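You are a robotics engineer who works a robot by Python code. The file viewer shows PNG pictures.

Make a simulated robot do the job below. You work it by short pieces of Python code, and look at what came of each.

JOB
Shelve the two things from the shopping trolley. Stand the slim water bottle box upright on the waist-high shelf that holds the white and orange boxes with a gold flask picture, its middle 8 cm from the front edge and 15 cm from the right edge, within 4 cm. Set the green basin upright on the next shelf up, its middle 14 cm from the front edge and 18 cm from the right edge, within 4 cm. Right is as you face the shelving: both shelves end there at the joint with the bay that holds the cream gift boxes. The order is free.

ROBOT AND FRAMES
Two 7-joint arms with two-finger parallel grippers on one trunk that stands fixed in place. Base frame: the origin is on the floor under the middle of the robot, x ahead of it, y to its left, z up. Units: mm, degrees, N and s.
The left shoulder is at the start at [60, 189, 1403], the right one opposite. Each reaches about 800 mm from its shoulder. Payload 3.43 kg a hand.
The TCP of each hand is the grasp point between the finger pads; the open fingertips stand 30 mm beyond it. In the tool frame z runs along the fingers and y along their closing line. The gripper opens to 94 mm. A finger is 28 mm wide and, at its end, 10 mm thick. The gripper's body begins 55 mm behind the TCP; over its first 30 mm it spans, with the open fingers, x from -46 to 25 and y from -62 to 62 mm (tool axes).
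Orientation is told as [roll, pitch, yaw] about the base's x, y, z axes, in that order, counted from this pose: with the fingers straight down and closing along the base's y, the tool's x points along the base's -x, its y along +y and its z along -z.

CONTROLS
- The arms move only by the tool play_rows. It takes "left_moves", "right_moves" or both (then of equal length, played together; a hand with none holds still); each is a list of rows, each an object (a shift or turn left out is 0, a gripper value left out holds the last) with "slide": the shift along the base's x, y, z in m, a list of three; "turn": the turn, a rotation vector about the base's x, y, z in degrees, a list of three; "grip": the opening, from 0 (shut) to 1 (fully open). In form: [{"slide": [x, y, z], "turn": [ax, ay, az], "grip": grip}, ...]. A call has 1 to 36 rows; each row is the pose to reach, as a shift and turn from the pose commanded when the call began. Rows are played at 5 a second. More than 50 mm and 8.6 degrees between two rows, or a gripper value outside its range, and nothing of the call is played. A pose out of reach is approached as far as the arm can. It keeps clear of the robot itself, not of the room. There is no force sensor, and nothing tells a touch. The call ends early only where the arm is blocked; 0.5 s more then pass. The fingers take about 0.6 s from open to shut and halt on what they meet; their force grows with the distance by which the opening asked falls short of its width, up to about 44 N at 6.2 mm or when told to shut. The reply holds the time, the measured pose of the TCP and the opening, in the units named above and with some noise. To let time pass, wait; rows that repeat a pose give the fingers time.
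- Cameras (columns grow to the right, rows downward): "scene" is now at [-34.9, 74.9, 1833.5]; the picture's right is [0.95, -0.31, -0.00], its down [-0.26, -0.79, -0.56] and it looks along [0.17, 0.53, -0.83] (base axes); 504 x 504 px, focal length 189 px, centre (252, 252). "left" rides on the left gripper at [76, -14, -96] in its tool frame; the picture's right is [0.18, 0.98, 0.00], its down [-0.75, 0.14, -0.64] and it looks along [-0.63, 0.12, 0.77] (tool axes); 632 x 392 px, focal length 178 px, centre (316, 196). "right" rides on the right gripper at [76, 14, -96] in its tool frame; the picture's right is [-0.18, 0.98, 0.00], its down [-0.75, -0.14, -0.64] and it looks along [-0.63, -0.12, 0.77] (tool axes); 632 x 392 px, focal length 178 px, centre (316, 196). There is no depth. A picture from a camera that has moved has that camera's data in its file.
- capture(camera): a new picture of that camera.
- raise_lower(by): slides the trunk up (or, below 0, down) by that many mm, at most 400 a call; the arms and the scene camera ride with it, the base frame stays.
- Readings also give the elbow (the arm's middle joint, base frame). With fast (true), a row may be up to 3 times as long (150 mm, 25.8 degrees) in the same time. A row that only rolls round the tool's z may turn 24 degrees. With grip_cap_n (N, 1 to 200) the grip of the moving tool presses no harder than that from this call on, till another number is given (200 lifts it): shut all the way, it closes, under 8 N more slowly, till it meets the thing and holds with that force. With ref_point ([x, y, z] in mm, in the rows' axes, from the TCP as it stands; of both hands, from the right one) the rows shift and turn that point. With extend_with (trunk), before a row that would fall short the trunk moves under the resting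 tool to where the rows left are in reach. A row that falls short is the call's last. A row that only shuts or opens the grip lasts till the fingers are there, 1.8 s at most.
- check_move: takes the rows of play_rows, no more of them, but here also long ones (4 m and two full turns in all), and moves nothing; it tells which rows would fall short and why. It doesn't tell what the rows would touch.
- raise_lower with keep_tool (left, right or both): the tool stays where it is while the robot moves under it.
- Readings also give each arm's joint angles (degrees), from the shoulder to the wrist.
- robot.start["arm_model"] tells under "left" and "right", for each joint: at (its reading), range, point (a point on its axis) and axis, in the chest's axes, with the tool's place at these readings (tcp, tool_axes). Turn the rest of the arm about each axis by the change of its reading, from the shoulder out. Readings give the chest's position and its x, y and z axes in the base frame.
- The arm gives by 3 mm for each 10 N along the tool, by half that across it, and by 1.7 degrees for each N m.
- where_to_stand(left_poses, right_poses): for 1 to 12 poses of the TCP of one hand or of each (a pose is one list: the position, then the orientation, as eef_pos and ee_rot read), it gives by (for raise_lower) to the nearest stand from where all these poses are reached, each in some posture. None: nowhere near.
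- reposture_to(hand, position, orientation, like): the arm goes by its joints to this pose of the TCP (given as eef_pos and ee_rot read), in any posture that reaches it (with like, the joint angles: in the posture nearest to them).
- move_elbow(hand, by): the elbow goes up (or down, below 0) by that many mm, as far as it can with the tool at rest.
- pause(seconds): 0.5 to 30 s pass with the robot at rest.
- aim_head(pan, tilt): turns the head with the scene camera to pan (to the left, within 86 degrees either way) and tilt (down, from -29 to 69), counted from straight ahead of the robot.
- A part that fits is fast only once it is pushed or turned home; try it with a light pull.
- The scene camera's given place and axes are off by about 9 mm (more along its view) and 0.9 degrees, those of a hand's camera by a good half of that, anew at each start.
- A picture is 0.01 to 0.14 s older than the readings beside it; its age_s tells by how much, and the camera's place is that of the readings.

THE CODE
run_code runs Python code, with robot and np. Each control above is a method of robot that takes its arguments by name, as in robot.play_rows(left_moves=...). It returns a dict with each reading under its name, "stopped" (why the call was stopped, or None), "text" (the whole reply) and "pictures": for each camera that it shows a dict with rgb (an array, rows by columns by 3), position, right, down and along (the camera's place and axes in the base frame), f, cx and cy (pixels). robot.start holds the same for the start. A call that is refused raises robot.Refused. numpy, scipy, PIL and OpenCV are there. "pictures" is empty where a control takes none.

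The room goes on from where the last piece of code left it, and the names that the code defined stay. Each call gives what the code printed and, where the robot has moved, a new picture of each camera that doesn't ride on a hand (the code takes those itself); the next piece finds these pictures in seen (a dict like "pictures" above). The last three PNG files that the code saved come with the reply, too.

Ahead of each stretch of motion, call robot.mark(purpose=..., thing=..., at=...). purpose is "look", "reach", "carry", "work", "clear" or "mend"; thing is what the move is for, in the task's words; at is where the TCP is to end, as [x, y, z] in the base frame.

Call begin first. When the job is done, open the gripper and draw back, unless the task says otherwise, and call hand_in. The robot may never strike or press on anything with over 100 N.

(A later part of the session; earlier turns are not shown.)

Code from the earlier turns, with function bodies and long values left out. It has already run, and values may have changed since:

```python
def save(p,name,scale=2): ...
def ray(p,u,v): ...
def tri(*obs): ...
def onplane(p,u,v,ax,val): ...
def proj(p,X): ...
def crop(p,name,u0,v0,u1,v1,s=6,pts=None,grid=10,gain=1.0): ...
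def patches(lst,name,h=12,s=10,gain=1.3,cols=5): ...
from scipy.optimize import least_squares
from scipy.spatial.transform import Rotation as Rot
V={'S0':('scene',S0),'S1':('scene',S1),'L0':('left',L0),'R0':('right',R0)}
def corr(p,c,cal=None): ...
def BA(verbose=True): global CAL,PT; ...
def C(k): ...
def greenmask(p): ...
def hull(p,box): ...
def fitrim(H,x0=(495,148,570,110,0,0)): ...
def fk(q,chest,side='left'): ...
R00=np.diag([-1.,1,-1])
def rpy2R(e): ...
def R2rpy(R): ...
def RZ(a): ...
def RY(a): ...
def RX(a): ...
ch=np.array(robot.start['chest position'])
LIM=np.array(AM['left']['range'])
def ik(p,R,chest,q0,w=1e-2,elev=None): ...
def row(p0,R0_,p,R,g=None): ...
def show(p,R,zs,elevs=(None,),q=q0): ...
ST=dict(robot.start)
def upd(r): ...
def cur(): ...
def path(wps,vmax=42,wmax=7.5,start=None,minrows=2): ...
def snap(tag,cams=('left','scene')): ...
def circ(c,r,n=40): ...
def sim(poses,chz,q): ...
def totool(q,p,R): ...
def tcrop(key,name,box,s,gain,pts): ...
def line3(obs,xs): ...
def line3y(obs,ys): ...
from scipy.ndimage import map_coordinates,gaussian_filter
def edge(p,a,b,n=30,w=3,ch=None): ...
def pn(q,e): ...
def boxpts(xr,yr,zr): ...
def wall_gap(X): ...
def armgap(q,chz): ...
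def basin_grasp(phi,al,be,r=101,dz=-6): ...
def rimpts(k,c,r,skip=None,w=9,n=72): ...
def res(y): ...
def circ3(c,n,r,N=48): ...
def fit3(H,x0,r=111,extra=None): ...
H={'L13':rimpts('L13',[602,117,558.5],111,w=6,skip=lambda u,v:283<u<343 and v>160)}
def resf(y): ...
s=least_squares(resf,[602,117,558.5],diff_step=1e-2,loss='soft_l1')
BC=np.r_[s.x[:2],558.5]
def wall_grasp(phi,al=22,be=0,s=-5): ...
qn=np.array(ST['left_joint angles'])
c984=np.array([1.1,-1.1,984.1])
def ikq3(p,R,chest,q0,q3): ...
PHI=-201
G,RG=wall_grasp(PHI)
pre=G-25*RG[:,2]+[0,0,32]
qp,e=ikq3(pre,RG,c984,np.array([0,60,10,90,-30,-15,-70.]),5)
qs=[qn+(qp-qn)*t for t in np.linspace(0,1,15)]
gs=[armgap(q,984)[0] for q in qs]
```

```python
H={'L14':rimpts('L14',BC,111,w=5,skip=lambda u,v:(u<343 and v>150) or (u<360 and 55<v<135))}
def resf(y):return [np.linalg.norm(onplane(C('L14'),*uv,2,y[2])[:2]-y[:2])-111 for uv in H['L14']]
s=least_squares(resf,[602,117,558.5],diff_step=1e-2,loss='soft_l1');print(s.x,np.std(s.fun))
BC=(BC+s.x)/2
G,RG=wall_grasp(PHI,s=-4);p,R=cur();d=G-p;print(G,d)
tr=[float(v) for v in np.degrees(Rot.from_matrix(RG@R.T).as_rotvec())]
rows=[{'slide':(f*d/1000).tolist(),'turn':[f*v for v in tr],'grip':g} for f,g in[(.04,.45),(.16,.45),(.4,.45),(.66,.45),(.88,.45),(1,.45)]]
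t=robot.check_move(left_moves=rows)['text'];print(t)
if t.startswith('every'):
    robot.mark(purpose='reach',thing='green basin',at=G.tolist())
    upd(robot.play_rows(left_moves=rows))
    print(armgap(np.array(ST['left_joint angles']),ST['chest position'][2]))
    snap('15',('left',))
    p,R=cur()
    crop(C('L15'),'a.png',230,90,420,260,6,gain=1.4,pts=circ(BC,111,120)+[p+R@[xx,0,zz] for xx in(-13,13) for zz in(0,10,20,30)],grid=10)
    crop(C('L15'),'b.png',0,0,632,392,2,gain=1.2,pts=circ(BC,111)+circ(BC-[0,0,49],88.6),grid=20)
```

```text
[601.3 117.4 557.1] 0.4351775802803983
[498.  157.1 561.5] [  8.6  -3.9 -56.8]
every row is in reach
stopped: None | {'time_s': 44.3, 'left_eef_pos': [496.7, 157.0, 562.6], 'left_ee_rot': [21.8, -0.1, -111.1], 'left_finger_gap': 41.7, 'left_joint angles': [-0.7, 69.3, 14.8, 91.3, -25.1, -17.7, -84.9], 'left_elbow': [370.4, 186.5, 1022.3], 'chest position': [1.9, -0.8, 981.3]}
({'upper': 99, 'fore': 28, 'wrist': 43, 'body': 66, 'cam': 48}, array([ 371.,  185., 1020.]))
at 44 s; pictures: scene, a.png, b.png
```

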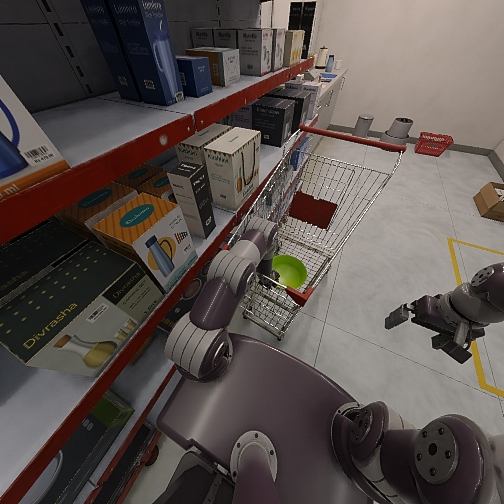

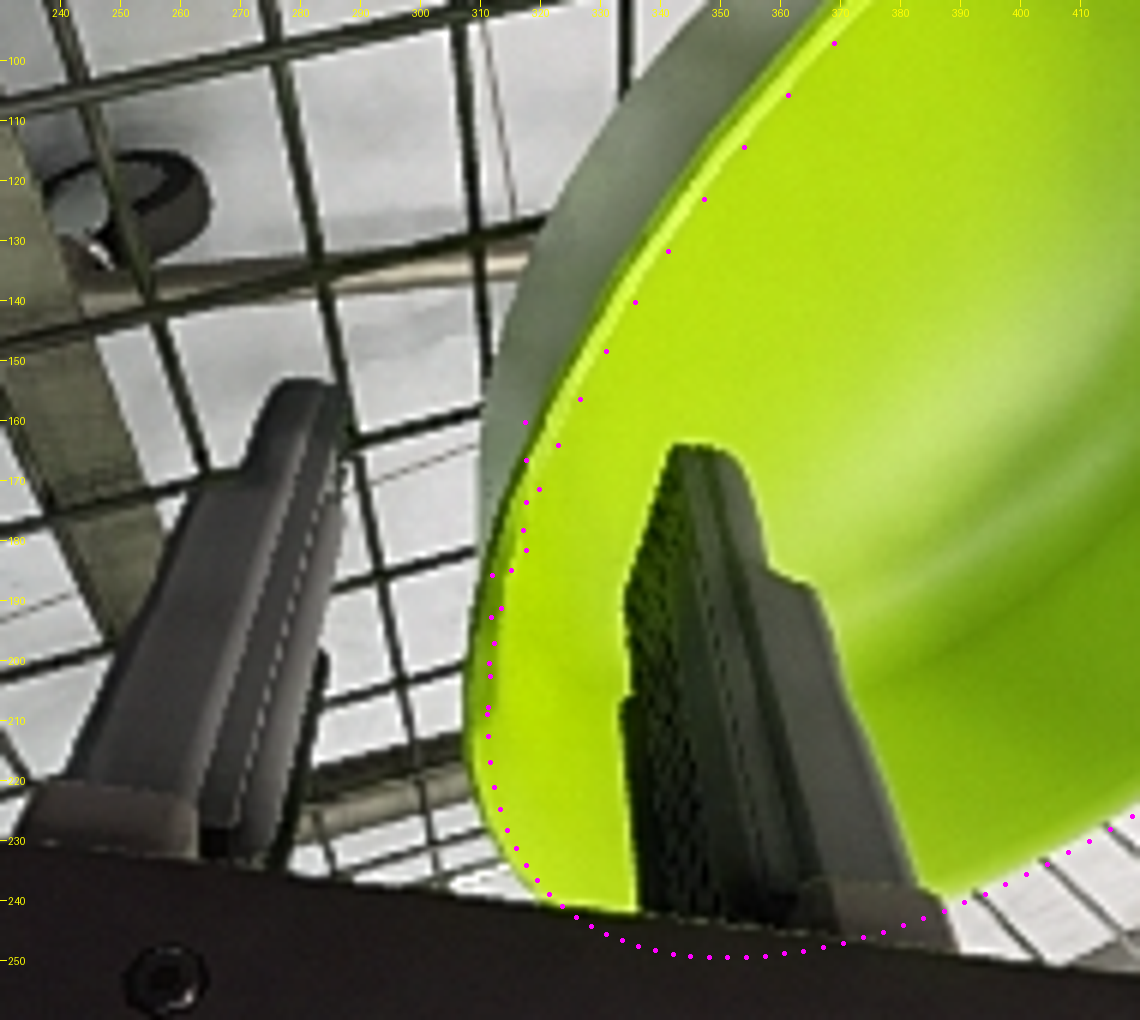

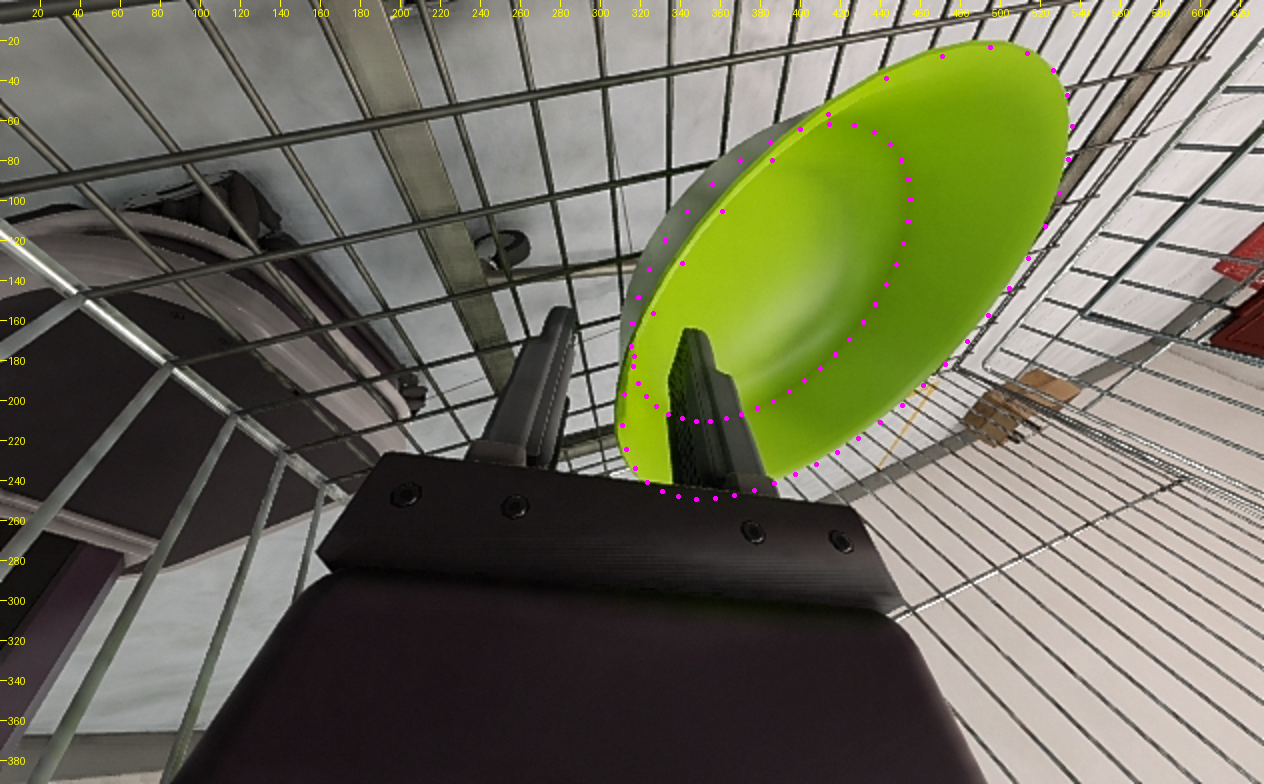

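```python
q=C('L15');p,R=cur()
H15=rimpts('L15',BC,111,w=6,n=144,skip=lambda u,v:(u>318 and u<392 and v>225) or (u<410 and 50<v<190))
H15=np.vstack([H15,[(367,90),(348.5,112),(333,135),(320,160),(312.5,178)]])
x,e=fit3({'L15':H15},[*BC,0,0]);print(x[:3],np.degrees(x[3:]),e)
def resf(y):return [np.linalg.norm(onplane(q,*uv,2,y[2])[:2]-y[:2])-111 for uv in H15]
s=least_squares(resf,[602,117,558.5],diff_step=1e-2,loss='soft_l1');print(s.x,np.std(s.fun));B15=s.x
rt=np.array([R.T@(X-p) for X in circ(B15,111,720)])
for xx in(-13,0,13):
    i=np.argmin(abs(rt[:,0]-xx)+1e3*(rt[:,1]>50));print('rim outer edge in tool',rt[i])
sil=[(310,170),(310.5,158),(313.5,143),(320,127),(333,107),(348,90)]
for uv in sil:
    o,d=ray(q,*uv);ts=np.linspace(50,250,800);X=o+ts[:,None]*d;rr=np.linalg.norm(X[:,:2]-B15[:2],axis=1);dz=B15[2]-X[:,2]
    m=(dz>8)&(dz<49);ang=np.degrees(np.arctan((111-rr[m])/dz[m]));i=ang.argmax();print(uv,'flare',ang[i].round(1),'at depth',dz[m][i].round())
```

```text
[599.4 119.1 556.6] [-0.3 -0.2] 0.38770468039841943
[599.8 119.5 556.7] 0.9199156023368105
rim outer edge in tool [-12.6  -2.5   5.4]
rim outer edge in tool [-0.  -3.4  5. ]
rim outer edge in tool [12.5 -3.   5.1]
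(310, 170) flare 21.3 at depth 44.0
(310.5, 158) flare 20.6 at depth 49.0
(313.5, 143) flare 19.9 at depth 49.0
(320, 127) flare 19.9 at depth 49.0
(333, 107) flare 20.7 at depth 49.0
(348, 90) flare 21.3 at depth 49.0
at 44 s; pictures: none, as the robot has not moved
```

```python
p,R=cur();d=(-1.0*R[:,1]+0.5*R[:,2])/1000
rows=[{'slide':d.tolist(),'grip':.2},{'slide':d.tolist(),'grip':0.0}]
upd(robot.play_rows(left_moves=rows,grip_cap_n=26))
snap('16',('left',))
crop(C('L16'),'b.png',200,0,600,300,3,gain=1.2,pts=circ(B15,111),grid=20)
```

```text
stopped: None | {'time_s': 46.1, 'left_eef_pos': [497.6, 157.5, 562.2], 'left_ee_rot': [22.0, -0.1, -110.9], 'left_finger_gap': 2.5, 'left_joint angles': [-0.5, 69.2, 15.1, 91.5, -25.0, -18.4, -85.1], 'left_elbow': [370.4, 186.2, 1021.2], 'chest position': [1.8, -0.8, 981.3]}
at 46 s; pictures: scene, b.png
```

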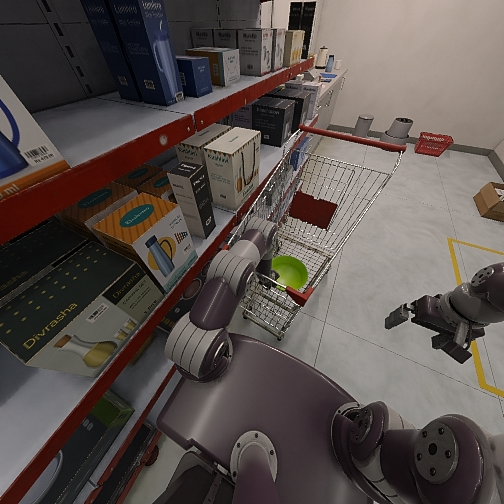

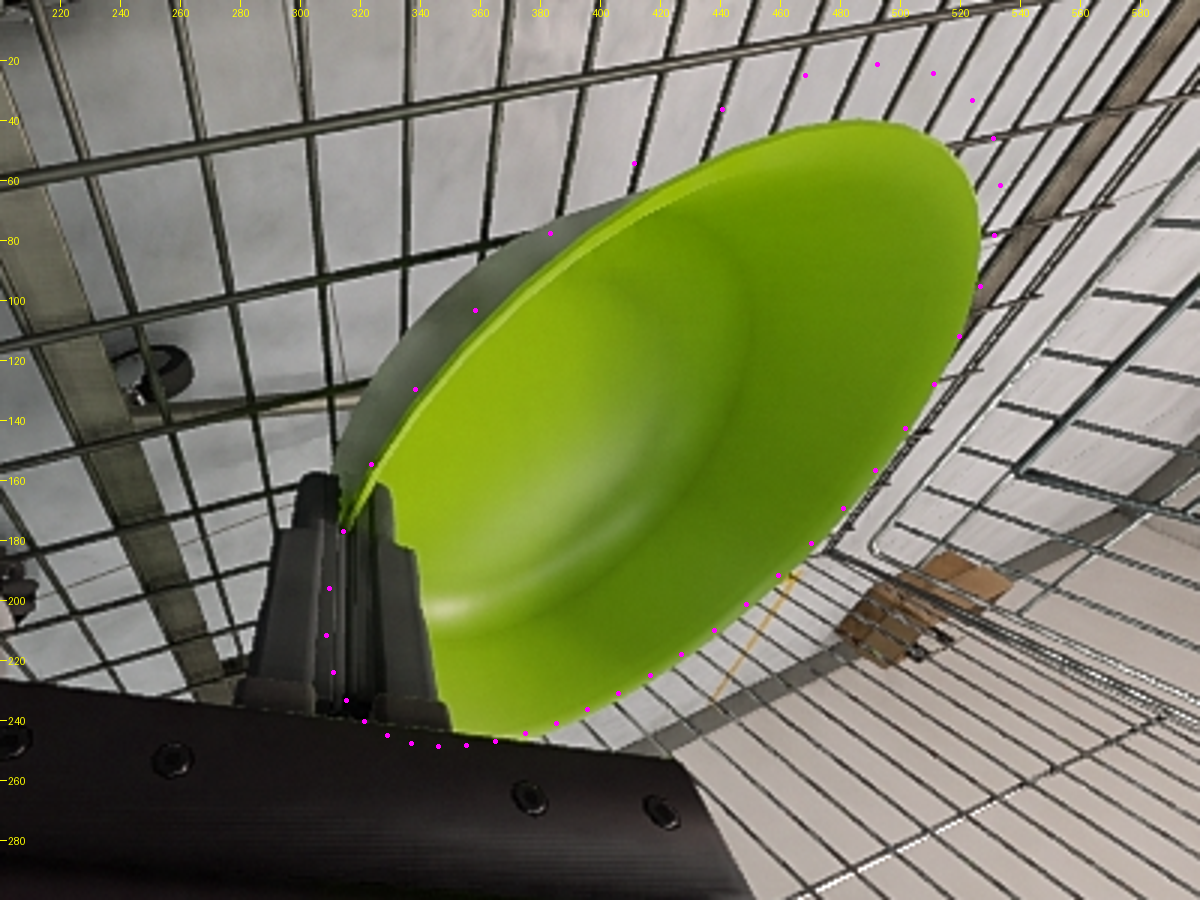

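```python
def fitbasin(k,x0,skip):
    q=C(k);a=np.asarray(q['rgb']).astype(float);im=gaussian_filter(a[...,1]-a[...,2],.6);x=np.array(x0,float)
    for w in(22,8,4):
        P_=np.array([proj(q,X) for X in circ3(x[:3],[x[3],x[4],1],111,120)]);cen=P_.mean(0);out=[];n=len(P_)
        for i,pt in enumerate(P_):
            t=P_[(i+1)%n]-P_[i-1];nn=np.array([t[1],-t[0]]);nn/=np.linalg.norm(nn)
            if nn@(pt-cen)<0:nn=-nn
            xy=pt+np.linspace(-w,w,121)[:,None]*nn
            if xy.min()<1 or xy[:,0].max()>a.shape[1]-1 or xy[:,1].max()>a.shape[0]-1:continue
            v=map_coordinates(im,[xy[:,1]-.5,xy[:,0]-.5],order=1);g=-np.gradient(v)
            if v[:8].mean()-v[-8:].mean()<30 or skip(*xy[g.argmax()]):continue
            out.append(xy[g.argmax()])
        x,e=fit3({k:out},x)
    return x,e,len(out)
skip=lambda u,v:(u<385 and v>150)
def intool(x):
    p,R=cur();n=np.array([x[3],x[4],1]);n/=np.linalg.norm(n);return R.T@(x[:3]-p),R.T@n
x16,e,n_=fitbasin('L16',[598,110,557,0,0],skip);print(x16[:3],np.degrees(x16[3:]),e,n_,intool(x16)[0],intool(x16)[1].round(3).tolist())
robot.mark(purpose='carry',thing='green basin',at=[420,571,1290])
rows=[{'slide':[.001*a,0,.001*b]} for a,b in[(0,4),(1,14),(3,29),(5,43),(6,50)]]
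upd(robot.play_rows(left_moves=rows))
snap('17',('left','right'))
x17,e,n_=fitbasin('L17',x16+[6,0,50,0,0],skip);print(x17[:3],np.degrees(x17[3:]),e,n_,intool(x17)[0],intool(x17)[1].round(3).tolist())
crop(C('L17'),'b.png',200,0,600,300,3,gain=1.2,pts=circ3(x17[:3],[*x17[3:],1],111),grid=20)
```

```text
[594.8 112.6 557.5] [-1.3 -0.5] 0.5133770222732198 77 [-7.2 97.3 44.4] [-0.019, 0.358, -0.933]
stopped: None | {'time_s': 47.5, 'left_eef_pos': [503.2, 157.2, 610.7], 'left_ee_rot': [21.8, 0.1, -110.9], 'left_finger_gap': 2.7, 'left_joint angles': [-0.7, 61.3, 13.9, 97.5, -28.8, -15.2, -80.9], 'left_elbow': [363.8, 184.5, 1067.0], 'chest position': [1.9, -0.7, 981.3]}
[600.3 111.7 606.3] [-0.8 -0.9] 0.34059108241970587 78 [-7.9 97.7 43.8] [-0.017, 0.364, -0.931]
at 48 s; pictures: scene, b.png
```

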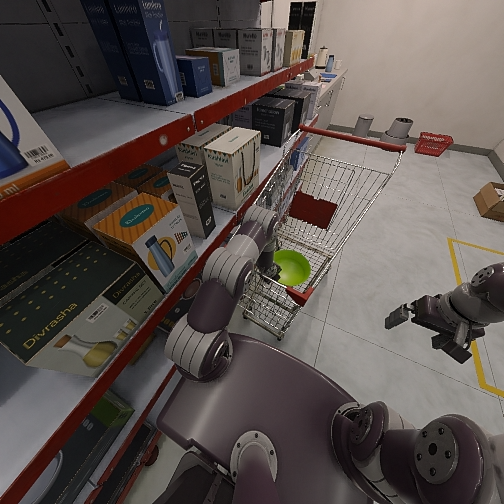

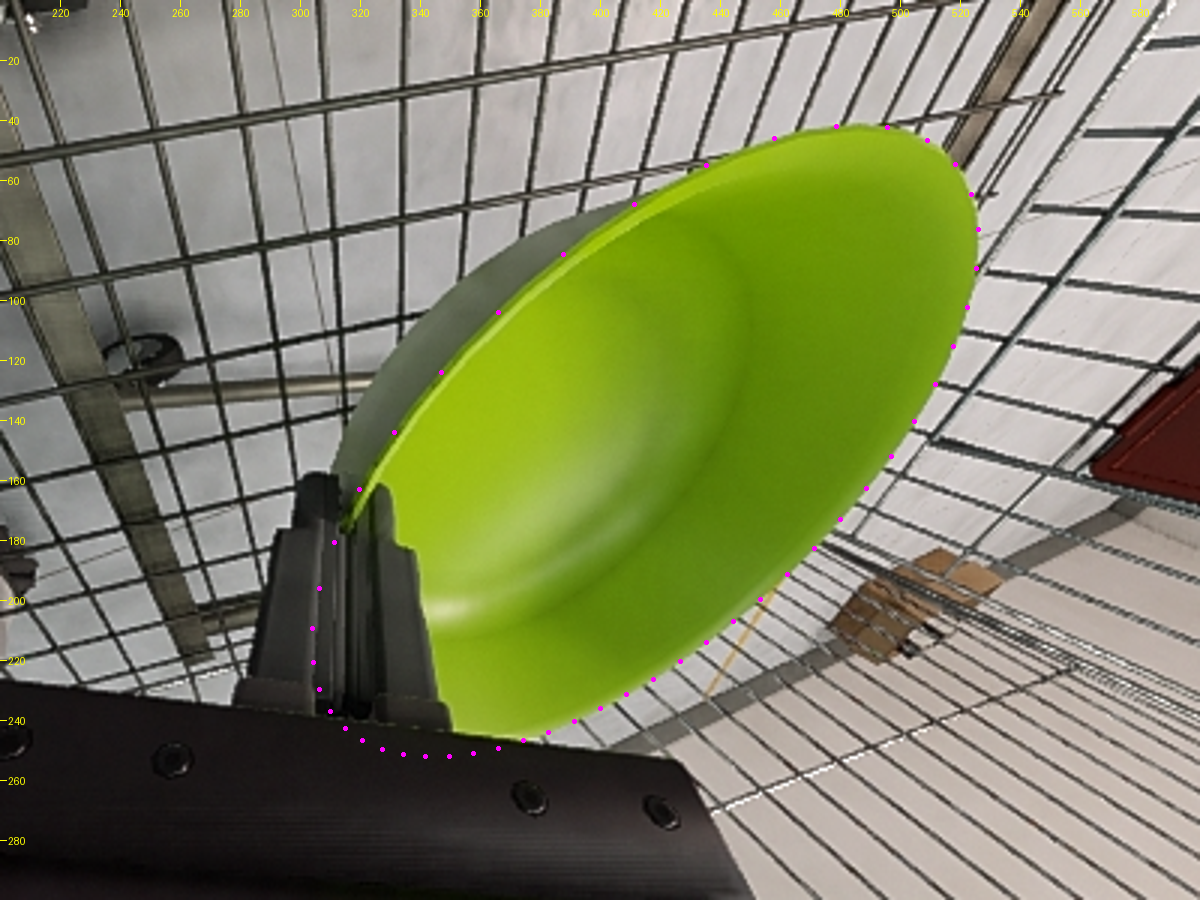

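```python
robot.mark(purpose='carry',thing='green basin',at=[410,569,1287])
upd(robot.raise_lower(by=400))
snap('18',('left','scene','right'))
x18,e,n_=fitbasin('L18',x17+[0,0,400,0,0],skip);ct,nt=intool(x18);print(x18[:3],np.degrees(x18[3:]),e,n_,ct,nt.round(3).tolist())
p,R=cur();nw=R@nt
lev=Rot.from_rotvec(np.cross(nw,[0,0,1])).as_matrix()@R
off=lev@ct;psi0=np.degrees(np.arctan2(off[1],off[0]));print('offset',off,psi0)
TGT=np.array([419,677,1215+68.])
def Rpsi(psi):return RZ(psi-psi0)@lev
PS=80;PF=TGT-Rpsi(PS)@ct;print(PF)
wps=[([485,185,1190],Rpsi(8)),([445,290,1318],Rpsi(55)),([PF[0]+6,470,1320],Rpsi(PS-3)),(PF+[0,0,16],Rpsi(PS))]
rows,poses=path(wps,vmax=38,wmax=7);chz=ST['chest position'][2]
o=sim(poses,chz,np.array(ST['left_joint angles']))
for (pp,RR),(q,e) in zip(poses,o):
    pts=fk(q,np.array([1.5,0,chz]))[2];c=pp+RR@ct
    print(pp,'basin',c,'q',q,round(e,1),'wrist',pts[5].round(),'J4',pts[3].round())
print(len(rows),robot.check_move(left_moves=rows)['text'])
```

```text
stopped: None | {'time_s': 52.9, 'left_eef_pos': [504.7, 158.0, 1011.1], 'left_ee_rot': [21.8, 0.1, -110.9], 'left_finger_gap': 2.7, 'left_joint angles': [-0.6, 62.1, 11.6, 99.2, -28.5, -15.4, -81.3], 'left_elbow': [360.3, 185.5, 1464.0], 'chest position': [2.5, -0.0, 1378.8]}
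[ 602.2  111.5 1005.7] [-1.  -0.7] 0.30654205701013326 78 [-8.7 98.  45. ] [-0.015, 0.361, -0.933]
offset [ 97.4 -46.6  -6.5] -25.552554953282357
[ 400.2  570.6 1289.5]
[ 503.3  158.8 1029.9] basin [ 603.1  117.4 1024.4] q [ -1.   58.8  11.3 101.6 -26.6 -14.  -79.8] 0.0 wrist [ 431.  182. 1220.] J4 [ 358.  183. 1483.]
[ 500.1  161.8 1067.4] basin [ 603.7  131.1 1061.7] q [ -1.7  51.9  11.3 106.3 -20.6 -11.5 -79.1] 0.0 wrist [ 426.  178. 1258.] J4 [ 343.  180. 1518.]
[ 496.5  166.4 1104.7] basin [ 602.9  147.5 1098.8] q [ -2.2  45.1  11.3 110.  -12.5  -8.  -80.4] 0.0 wrist [ 422.  175. 1296.] J4 [ 325.  179. 1550.]
[ 492.4  172.8 1141.2] basin [ 600.2  166.7 1135. ] q [ -2.5  41.4   5.8 115.9   8.6  -4.4 -94.7] 0.2 wrist [ 418.  173. 1332.] J4 [ 306.  178. 1581.]
[ 487.9  180.2 1173.2] basin [ 595.7  187.2 1166.8] q [  -2.6   43.9   -9.9  126.1   66.5   -3.4 -145.9] 1.0 wrist [ 413.  172. 1364.] J4 [ 288.  178. 1606.]
[ 483.1  188.3 1199.9] basin [ 589.3  208.3 1193.4] q [  -3.    40.4  -12.3  129.2   99.3   -6.  -172. ] 4.5 wrist [ 405.  171. 1388.] J4 [ 269.  178. 1624.]
[ 478.2  197.9 1225. ] basin [ 581.1  230.7 1218.4] q [  -3.2   36.1  -12.3  131.   105.9   -9.3 -172. ] 10.2 wrist [ 396.  170. 1409.] J4 [ 250.  178. 1639.]
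[ 473.1  209.4 1248.9] basin [ 571.3  254.3 1242.4] q [  -3.3   32.2  -12.3  132.1  112.2  -13.1 -172. ] 15.5 wrist [ 389.  170. 1429.] J4 [ 232.  179. 1651.]
[ 467.7  222.8 1271.2] basin [ 559.7  279.3 1264.7] q [  -3.1   28.8  -12.3  132.3  118.3  -17.5 -172. ] 19.9 wrist [ 385.  171. 1447.] J4 [ 215.  180. 1661.]
[ 461.9  238.5 1290.9] basin [ 546.4  305.8 1284.4] q [  -2.5   26.1  -12.3  131.8  123.8  -22.3 -172. ] 23.1 wrist [ 384.  175. 1465.] J4 [ 202.  182. 1668.]
[ 455.5  257.1 1306.9] basin [ 531.2  334.1 1300.4] q [  -1.1   24.1  -12.3  130.6  128.6  -26.9 -172. ] 24.8 wrist [ 385.  183. 1480.] J4 [ 192.  186. 1673.]
[ 448.1  280.  1316.8] basin [ 513.9  365.6 1310.3] q [   1.6   23.1  -12.3  129.2  132.3  -30.5 -172. ] 24.6 wrist [ 387.  197. 1490.] J4 [ 187.  192. 1675.]
[ 438.8  311.2 1318.6] basin [ 493.8  404.1 1312.1] q [   6.    23.2  -12.3  128.1  134.4  -32.4 -172. ] 23.2 wrist [ 389.  223. 1493.] J4 [ 187.  202. 1675.]
[ 429.1  347.7 1319.2] basin [ 474.4  445.7 1312.7] q [  11.4   23.7  -12.3  127.2  134.7  -32.9 -172. ] 23.5 wrist [ 388.  255. 1494.] J4 [ 187.  214. 1673.]
[ 420.4  384.4 1319.6] basin [ 457.6  485.8 1313.1] q [  16.8   24.6  -12.3  125.9  134.1  -32.7 -172. ] 25.3 wrist [ 386.  287. 1493.] J4 [ 189.  227. 1671.]
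[ 413.   421.5 1319.9] basin [ 443.4  525.1 1313.4] q [  21.9   26.1  -12.3  124.1  132.8  -32.2 -172. ] 28.3 wrist [ 384.  319. 1491.] J4 [ 192.  241. 1668.]
[ 407.4  458.8 1320. ] basin [ 432.8  563.8 1313.5] q [  26.8   27.9  -12.3  121.8  131.   -31.3 -172. ] 32.4 wrist [ 382.  351. 1488.] J4 [ 195.  256. 1663.]
[ 404.   496.4 1318.5] basin [ 426.1  602.1 1312.1] q [  31.3   30.4  -12.3  119.   128.4  -29.9 -172. ] 37.3 wrist [ 379.  382. 1482.] J4 [ 200.  273. 1656.]
[ 401.4  533.6 1312.9] basin [ 421.1  639.8 1306.4] q [  35.5   33.6  -12.3  115.7  125.8  -28.1 -172. ] 41.6 wrist [ 377.  414. 1473.] J4 [ 206.  292. 1647.]
[ 400.4  559.5 1307.7] basin [ 419.2  665.9 1301.2] q [  38.3   36.1  -12.3  113.1  123.7  -26.6 -172. ] 44.8 wrist [ 375.  436. 1465.] J4 [ 210.  306. 1639.]
[ 400.2  570.6 1305.5] basin [ 419.  677. 1299.] q [  39.4   37.2  -12.3  111.9  122.7  -25.9 -172. ] 46.4 wrist [ 374.  446. 1461.] J4 [ 211.  312. 1635.]
21 every row is in reach
at 53 s; pictures: scene
```

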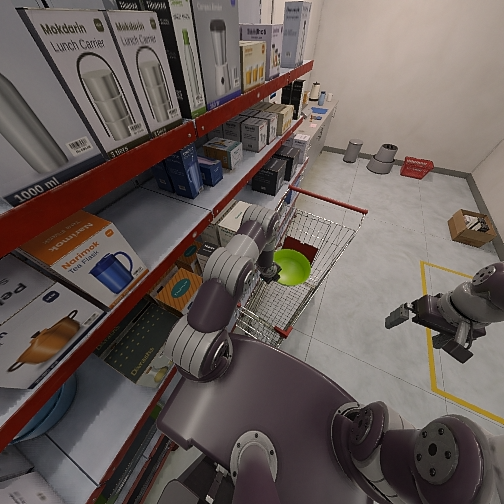

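```python
az=np.degrees(np.arctan2(lev[1,2],lev[0,2]));dpsi=psi0-az;print(az,dpsi)
def Wp(x,y,z,extra=0):
    a=np.degrees(np.arctan2(y-189,x-62));return ([x,y,z],Rpsi(a+dpsi+extra))
wps=[Wp(498,178,1085),Wp(488,196,1160),Wp(476,220,1240,1),([445,300,1318],Rpsi(45)),([PF[0]+8,460,1320],Rpsi(PS-6)),(PF+[0,0,18],Rpsi(PS))]
rows,poses=path(wps,vmax=36,wmax=7)
o=sim(poses,chz,np.array(ST['left_joint angles']))
for (pp,RR),(q,e) in zip(poses,o):
    pts=fk(q,np.array([1.5,0,chz]))[2];c=pp+RR@ct
    print(pp,'basin',c.round(),'q',q.round(),round(e,1),'wrist',pts[5].round(),'J4',pts[3].round())
print(len(rows),robot.check_move(left_moves=rows)['text'])
```

```text
-23.188443320958363 -2.3641116323239935
[ 504.4  159.8 1017.1] basin [ 605.  119. 1012.] q [ -1.  61.  12. 100. -25. -15. -81.] 0.0 wrist [ 432.  183. 1208.] J4 [ 361.  184. 1471.]
[ 503.3  164.1 1032.2] basin [ 608.  136. 1026.] q [ -1.  58.  13. 101. -16. -13. -82.] 0.0 wrist [ 430.  179. 1223.] J4 [ 356.  181. 1485.]
[ 501.2  170.  1054.1] basin [ 608.  154. 1048.] q [ -2.  53.  13. 104.  -7. -12. -85.] 0.0 wrist [ 427.  177. 1245.] J4 [ 348.  180. 1506.]
[ 497.8  178.6 1087.3] basin [ 606.  172. 1081.] q [ -1.  48.  12. 108.  -0.  -9. -87.] 0.0 wrist [ 424.  180. 1278.] J4 [ 333.  182. 1536.]
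[ 493.4  186.6 1121.3] basin [ 601.  182. 1115.] q [ -0.  42.  11. 112.   1.  -6. -88.] 0.0 wrist [ 419.  186. 1312.] J4 [ 315.  187. 1565.]
[ 488.7  194.7 1155.2] basin [ 597.  192. 1149.] q [  1.  37.   9. 115.  -0.  -2. -87.] 0.0 wrist [ 415.  193. 1346.] J4 [ 295.  192. 1591.]
[ 484.1  203.4 1188.9] basin [ 592.  203. 1182.] q [  2.  32.   8. 118.  -1.   2. -87.] 0.0 wrist [ 410.  200. 1380.] J4 [ 272.  196. 1615.]
[ 479.4  212.8 1222.5] basin [ 587.  215. 1216.] q [  3.  27.   6. 119.  -2.   7. -86.] 0.0 wrist [ 405.  208. 1414.] J4 [ 248.  199. 1636.]
[ 472.6  227.6 1253.5] basin [ 580.  238. 1247.] q [  5.  23.   4. 121.  -5.  12. -80.] 0.0 wrist [ 399.  217. 1445.] J4 [ 223.  202. 1652.]
[ 466.9  240.5 1275.3] basin [ 572.  263. 1269.] q [  6.  20.   3. 121. -12.  16. -68.] 0.0 wrist [ 395.  222. 1466.] J4 [ 206.  203. 1662.]
[ 462.6  250.9 1290.1] basin [ 565.  286. 1284.] q [  6.  18.   3. 120. -16.  20. -58.] 0.0 wrist [ 394.  224. 1481.] J4 [ 196.  203. 1668.]
[ 458.5  261.2 1301.4] basin [ 556.  308. 1295.] q [  6.  16.   2. 120. -20.  23. -49.] 0.0 wrist [ 393.  226. 1493.] J4 [ 188.  203. 1671.]
[ 454.3  272.6 1310. ] basin [ 545.  331. 1303.] q [  7.  16.   2. 119. -22.  26. -41.] 0.0 wrist [ 394.  230. 1501.] J4 [ 184.  204. 1673.]
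[ 449.6  286.2 1315.8] basin [ 533.  355. 1309.] q [  8.  15.   2. 118. -24.  29. -34.] 0.0 wrist [ 394.  236. 1507.] J4 [ 181.  206. 1674.]
[ 443.6  304.5 1318.2] basin [ 518.  383. 1312.] q [ 10.  15.   1. 118. -26.  31. -28.] 0.0 wrist [ 395.  248. 1509.] J4 [ 181.  210. 1674.]
[ 435.9  330.5 1318.8] basin [ 500.  417. 1312.] q [ 14.  16.   1. 117. -27.  33. -25.] 0.0 wrist [ 394.  269. 1510.] J4 [ 182.  218. 1673.]
[ 427.2  362.7 1319.4] basin [ 481.  456. 1313.] q [ 18.  17.   1. 115. -27.  34. -22.] 0.0 wrist [ 393.  297. 1511.] J4 [ 183.  228. 1671.]
[ 419.1  396.9 1319.7] basin [ 463.  496. 1313.] q [ 23.  19.   1. 113. -27.  35. -22.] 0.0 wrist [ 392.  328. 1511.] J4 [ 186.  241. 1668.]
[ 412.3  431.4 1319.9] basin [ 447.  534. 1313.] q [ 27.  21.   0. 110. -26.  37. -22.] 0.0 wrist [ 391.  360. 1511.] J4 [ 190.  256. 1663.]
[ 407.6  466.3 1319.9] basin [ 436.  570. 1313.] q [ 32.  24.  -1. 107. -25.  38. -25.] 0.0 wrist [ 391.  394. 1511.] J4 [ 195.  272. 1657.]
[ 404.1  501.2 1317.6] basin [ 428.  606. 1311.] q [ 36.  27.  -1. 102. -23.  39. -27.] 0.0 wrist [ 391.  428. 1509.] J4 [ 201.  290. 1648.]
[ 401.5  535.9 1313.1] basin [ 422.  642. 1307.] q [ 40.  31.  -2.  97. -22.  40. -30.] 0.0 wrist [ 391.  462. 1504.] J4 [ 207.  310. 1637.]
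[ 400.4  560.2 1309.2] basin [ 419.  667. 1303.] q [ 42.  35.  -3.  93. -21.  40. -33.] 0.0 wrist [ 390.  487. 1500.] J4 [ 211.  325. 1627.]
[ 400.2  570.6 1307.5] basin [ 419.  677. 1301.] q [ 43.  36.  -3.  92. -20.  41. -34.] 0.0 wrist [ 390.  497. 1499.] J4 [ 213.  331. 1623.]
24 every row is in reach
at 53 s; pictures: scene
```

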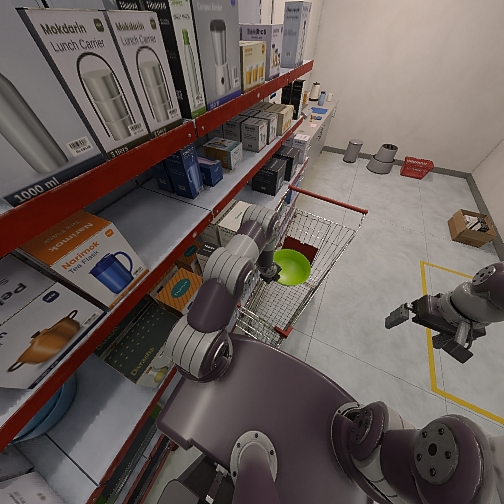

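```python
V['S18']=V['S18']
pp,RR,pts,ax=fk(robot.start['right_joint angles'],ch,'right');W=pts[5];a=ax[5]
o_,d_=ray(C('S1'),481,275.5);t=np.linalg.lstsq(np.c_[d_,-a],W-o_,rcond=None);print('cap offset along axis',t[0][1],t[1])
q6=[-6.9,72.5,9.5,56.6,-36.0,7.9,42.1];pp,RR,pts,ax=fk(q6,np.array([3.2,0,1301.5]));W=pts[5];a=ax[5]
o_,d_=ray(C('R6'),526,223.5);t=np.linalg.lstsq(np.c_[d_,-a],W-o_,rcond=None);print('cap offset R6',t[0][1],t[1])
crop(C('R6'),'a.png',460,180,600,280,8,gain=1.6,pts=circ3(W,a,40)+circ3(W-40*a,a,30))
print('lip3',onplane(C('S1'),199,144.5,0,598),onplane(C('S1'),196,128,0,598))
e3=[[x,535,1545] for x in range(200,620,25)]+[[x,535,1597] for x in range(200,620,25)]+[[x,537,1216] for x in range(200,620,25)]
crop(C('S18'),'b.png',20,80,260,290,5,gain=1.4,pts=e3+circ([419,677,1215],111)+[[599,y,1215] for y in range(540,800,30)])
crop(C('L18'),'c.png',0,0,632,392,2,gain=1.4,grid=20)
```

```text
cap offset along axis 31.890204716835015 [16.6]
cap offset R6 -36.110187999800985 [2.9]
lip3 [ 598.   537.7 1543.5] [ 598.   536.1 1597. ]
at 53 s; pictures: a.png, b.png, c.png
```

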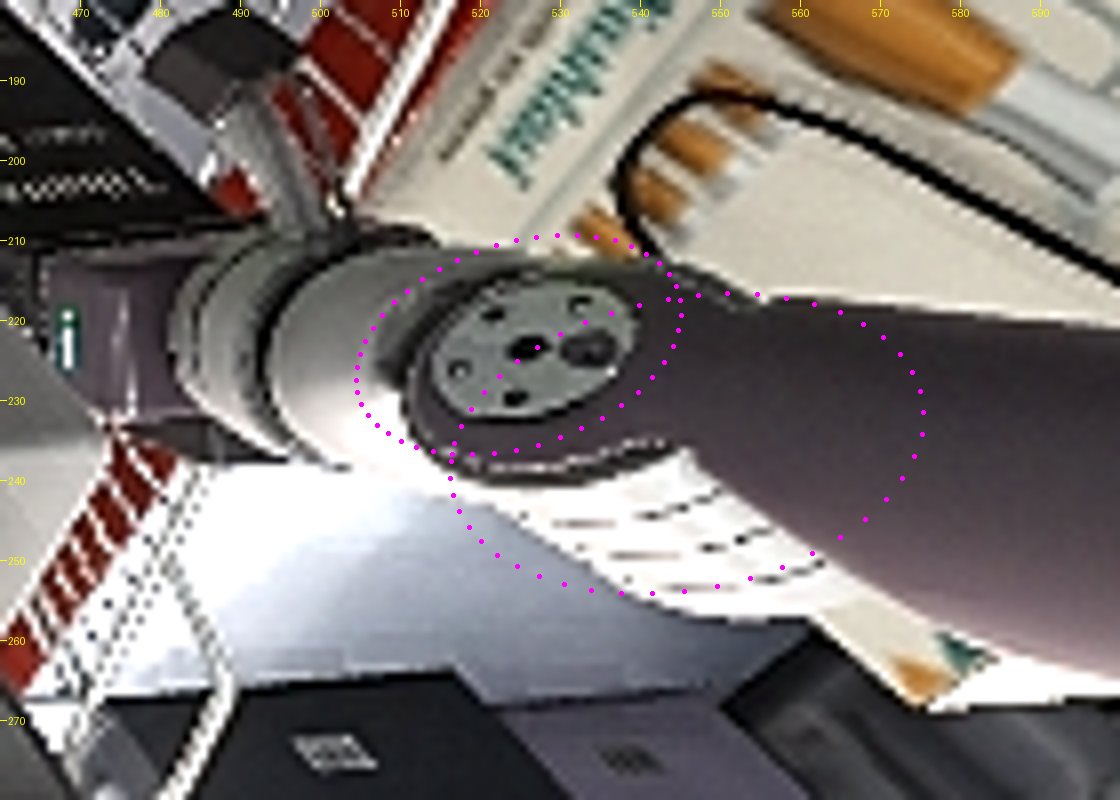

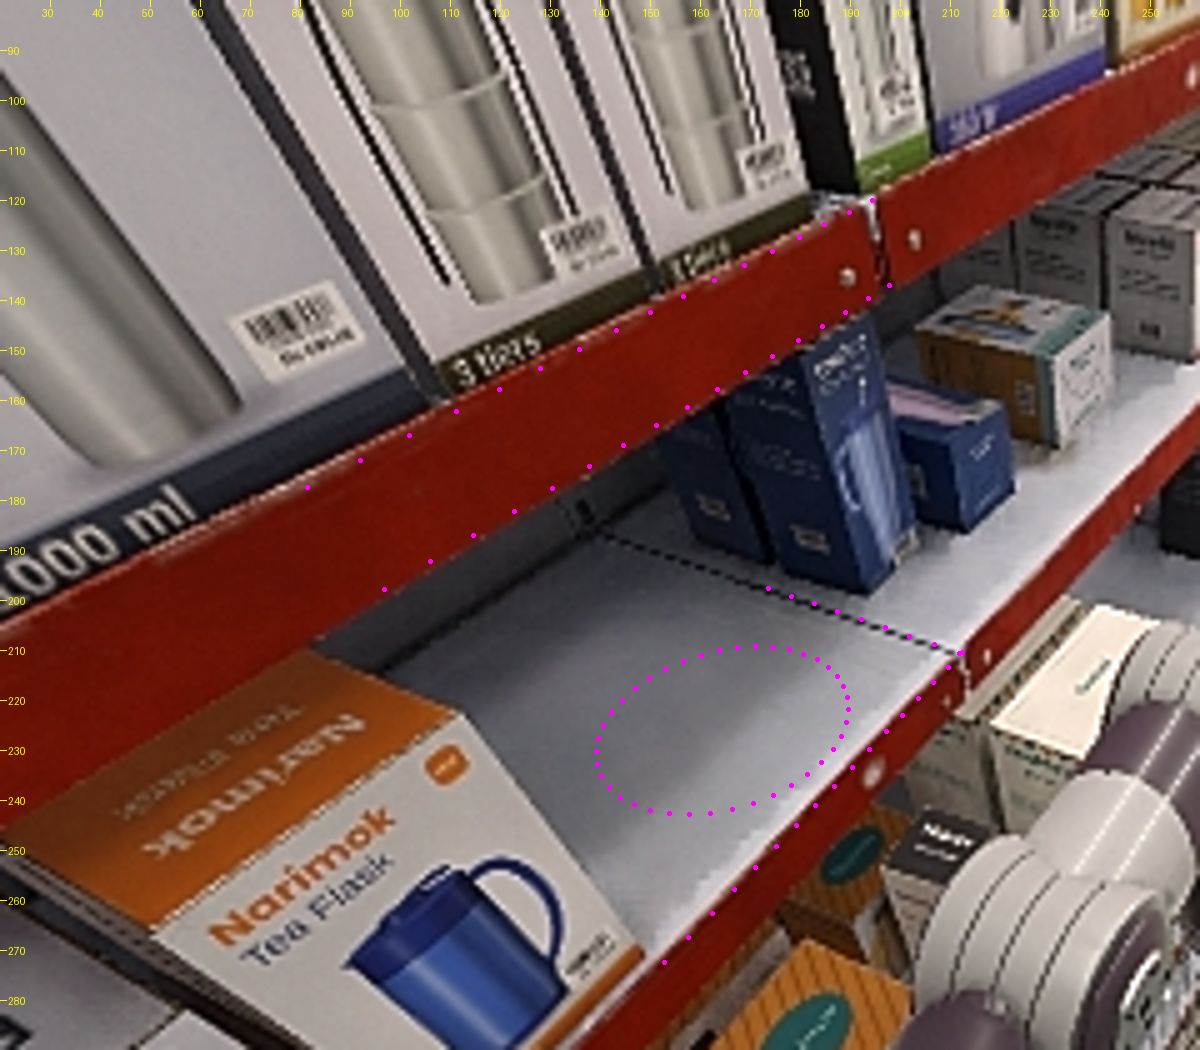

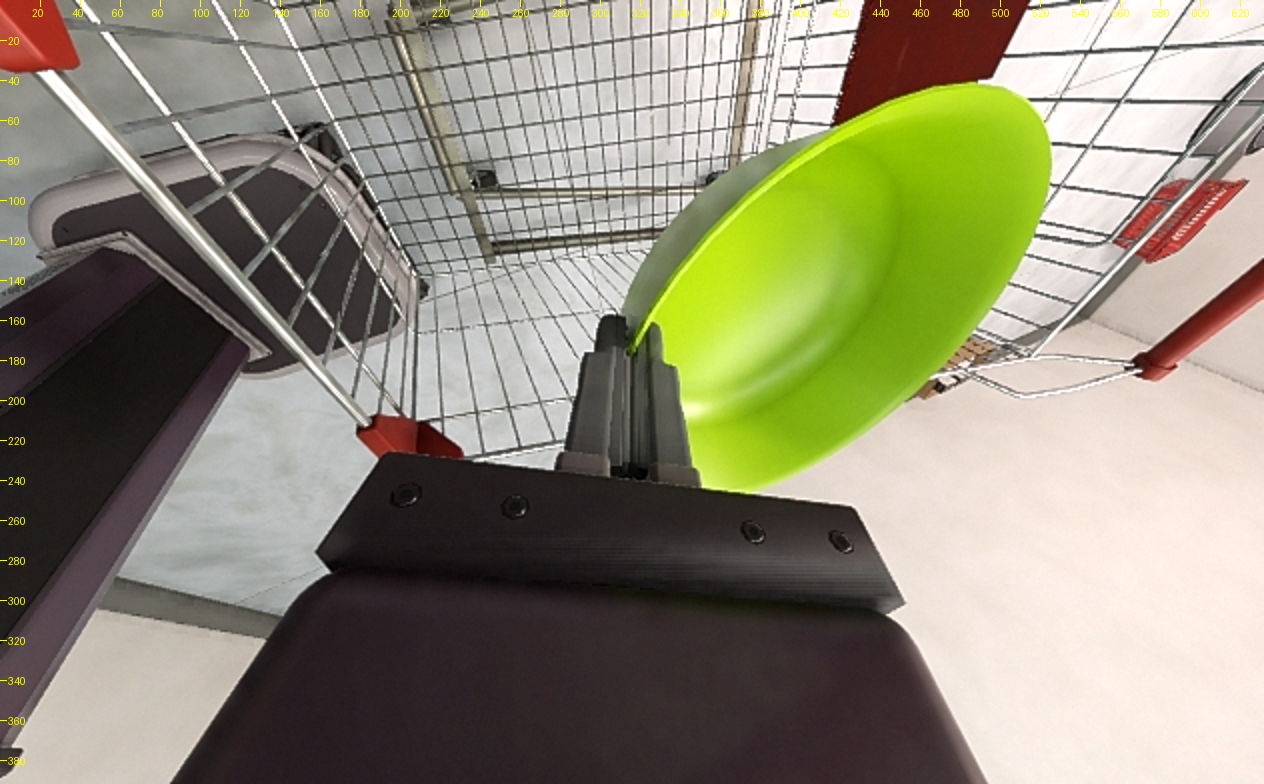

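```python
TGT=np.array([419,675,1283.]);PS=86;PF=TGT-Rpsi(PS)@ct;print(PF)
wps=[Wp(498,178,1085),Wp(488,196,1160),Wp(476,220,1240,1),([442,305,1320],Rpsi(52))]
rows,poses=path(wps,vmax=36,wmax=7)
o=sim(poses,chz,np.array(ST['left_joint angles']));print(max(e for q,e in o),o[-1][0])
t=robot.check_move(left_moves=rows)['text'];print(len(rows),t)
if t.startswith('every'):
    robot.mark(purpose='carry',thing='green basin',at=PF.tolist())
    upd(robot.play_rows(left_moves=rows))
    snap('19',('left','scene'))
    p,R=cur();nw=R@nt
    x19,e,n_=fitbasin('L19',[*(p+R@ct),nw[0]/nw[2],nw[1]/nw[2]],skip);print(x19[:3],np.degrees(x19[3:]),e,n_,intool(x19)[0],intool(x19)[1].round(3).tolist())
    e2=[[x,537,1215] for x in range(200,620,25)]+[[599,y,1215] for y in range(540,1000,30)]
    crop(C('L19'),'a.png',0,0,632,392,2,gain=1.4,grid=20,pts=e2+circ3(x19[:3],[*x19[3:],1],111))
```

```text
[ 411.5  567.3 1289.5]
0.022488065176187722 [  9.4  15.9   1.2 116.8 -27.2  33.9 -21.4]
17 every row is in reach
stopped: None | {'time_s': 57.1, 'left_eef_pos': [439.3, 303.4, 1318.7], 'left_ee_rot': [21.2, -1.1, -33.4], 'left_finger_gap': 2.7, 'left_joint angles': [9.4, 13.6, 4.7, 115.6, -27.3, 33.6, -21.2], 'left_elbow': [178.0, 207.7, 1673.0], 'chest position': [0.3, 0.7, 1380.1]}
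[ 507.1  391.  1313.1] [-0.1 -0. ] 0.5056013444823165 78 [ -8.2 100.9  45.3] [-0.018, 0.36, -0.933]
at 57 s; pictures: scene, a.png
```

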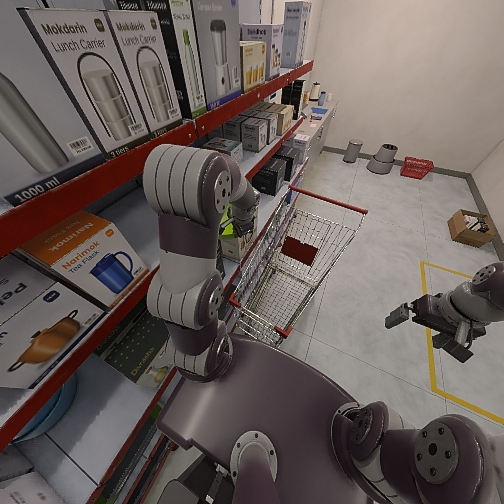

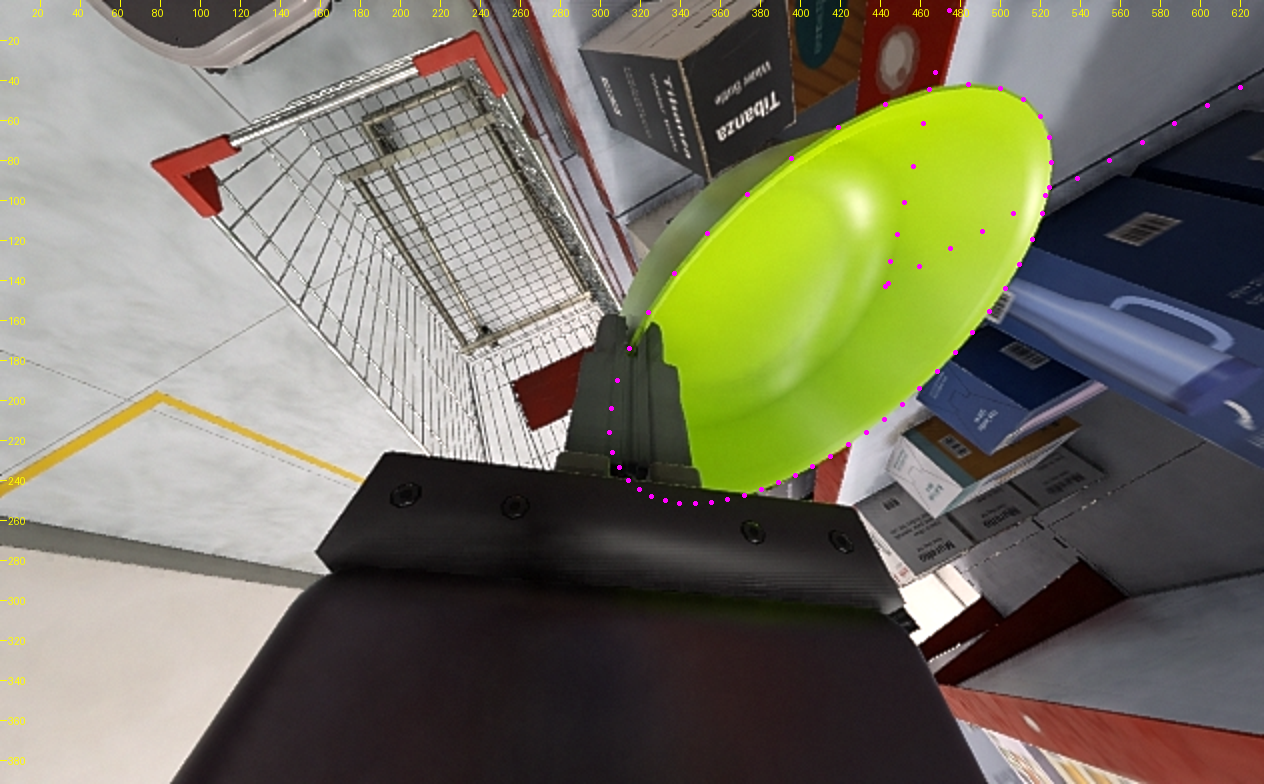

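```python
eL=edge(C('L19'),(479.5,2),(472.5,38),ch=(1,-1,0),w=4);eS=edge(C('S18'),(152,272),(208,213.5),ch=(0,1,0),w=2.5);eS4=edge(C('S4'),(95,191.5),(190,137.5),ch=(0,1,0),w=3);eS11=edge(C('S11'),(75,167),(185,119),ch=(0,1,0),w=4)
eL0=edge(C('L0'),(412,208),(480,120),ch=(0,1,0),w=4)
print(np.round([eL,eS,eS4,eS11,eL0],1).tolist())
print(line3([('L19',*eL),('S18',*eS),('S4',*eS4),('L0',*eL0)],[350,420,550]))
ct=(ct+intool(x19)[0])/2
PF=TGT+[0,0,3]-Rpsi(PS)@ct;print(PF)
wps=[([PF[0]+6,450,1321],Rpsi(PS-8)),(PF+[0,0,14],Rpsi(PS))]
rows,poses=path(wps,vmax=34,wmax=7)
o=sim(poses,1380,np.array(ST['left_joint angles']))
for (pp,RR),(q,e) in list(zip(poses,o))[-5:]:
    pts=fk(q,np.array([1.5,0,1380]))[2];print(pp,(pp+RR@ct).round(),q.round(),'lip dist',np.hypot(pts[5][1]-537,pts[5][2]-1543).round())
t=robot.check_move(left_moves=rows)['text'];print(len(rows),t)
if t.startswith('every'):
    robot.mark(purpose='carry',thing='green basin',at=PF.tolist())
    upd(robot.play_rows(left_moves=rows))
    snap('20',('left','scene'))
    p,R=cur();nw=R@nt
    x20,e,n_=fitbasin('L20',[*(p+R@ct),nw[0]/nw[2],nw[1]/nw[2]],skip);print(x20[:3],np.degrees(x20[3:]),e,n_,intool(x20)[0],intool(x20)[1].round(3).tolist())
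    crop(C('L20'),'a.png',0,0,632,392,2,gain=1.6,grid=20,pts=e2+circ3(x20[:3],[*x20[3:],1],111))
    crop(C('S20'),'b.png',80,130,260,290,6,gain=1.4,pts=circ3(x20[:3],[*x20[3:],1],111))
```

```text
[[[482.2, 2.7], [473.1, 38.2]], [[151.9, 271.9], [208.2, 213.7]], [[95.3, 191.9], [190.0, 137.5]], [[75.2, 167.5], [184.1, 117.1]], [[412.8, 208.6], [479.2, 119.4]]]
[[ 350.   540.6 1219.5]
 [ 420.   540.8 1219.2]
 [ 550.   541.3 1218.5]]
[ 411.7  565.9 1292.1]
[ 416.1  472.3 1320.2] [ 434.  580. 1314.] [ 31.  25.   2. 101. -25.  41. -19.] lip dist 142.0
[ 414.   503.6 1316.9] [ 427.  612. 1311.] [ 35.  28.   1.  97. -24.  42. -21.] lip dist 113.0
[ 412.5  534.8 1311.9] [ 422.  644. 1306.] [ 38.  32.   0.  92. -23.  43. -23.] lip dist 86.0
[ 411.8  556.5 1307.9] [ 420.  666. 1302.] [ 40.  35.  -0.  89. -23.  44. -25.] lip dist 70.0
[ 411.7  565.9 1306.1] [ 419.  675. 1300.] [ 41.  37.  -1.  87. -22.  44. -26.] lip dist 65.0
10 every row is in reach
stopped: None | {'time_s': 60.1, 'left_eef_pos': [412.5, 565.9, 1306.8], 'left_ee_rot': [21.1, -0.7, 0.7], 'left_finger_gap': 2.7, 'left_joint angles': [40.8, 35.9, 0.7, 86.0, -22.3, 45.0, -25.8], 'left_elbow': [221.7, 329.2, 1612.6], 'chest position': [-0.2, 1.3, 1380.1]}
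[ 420.   676.1 1299.5] [0.  0.1] 0.5109235664934176 74 [ -8.7 100.1  46.5] [-0.013, 0.361, -0.932]
at 60 s; pictures: scene, a.png, b.png
```

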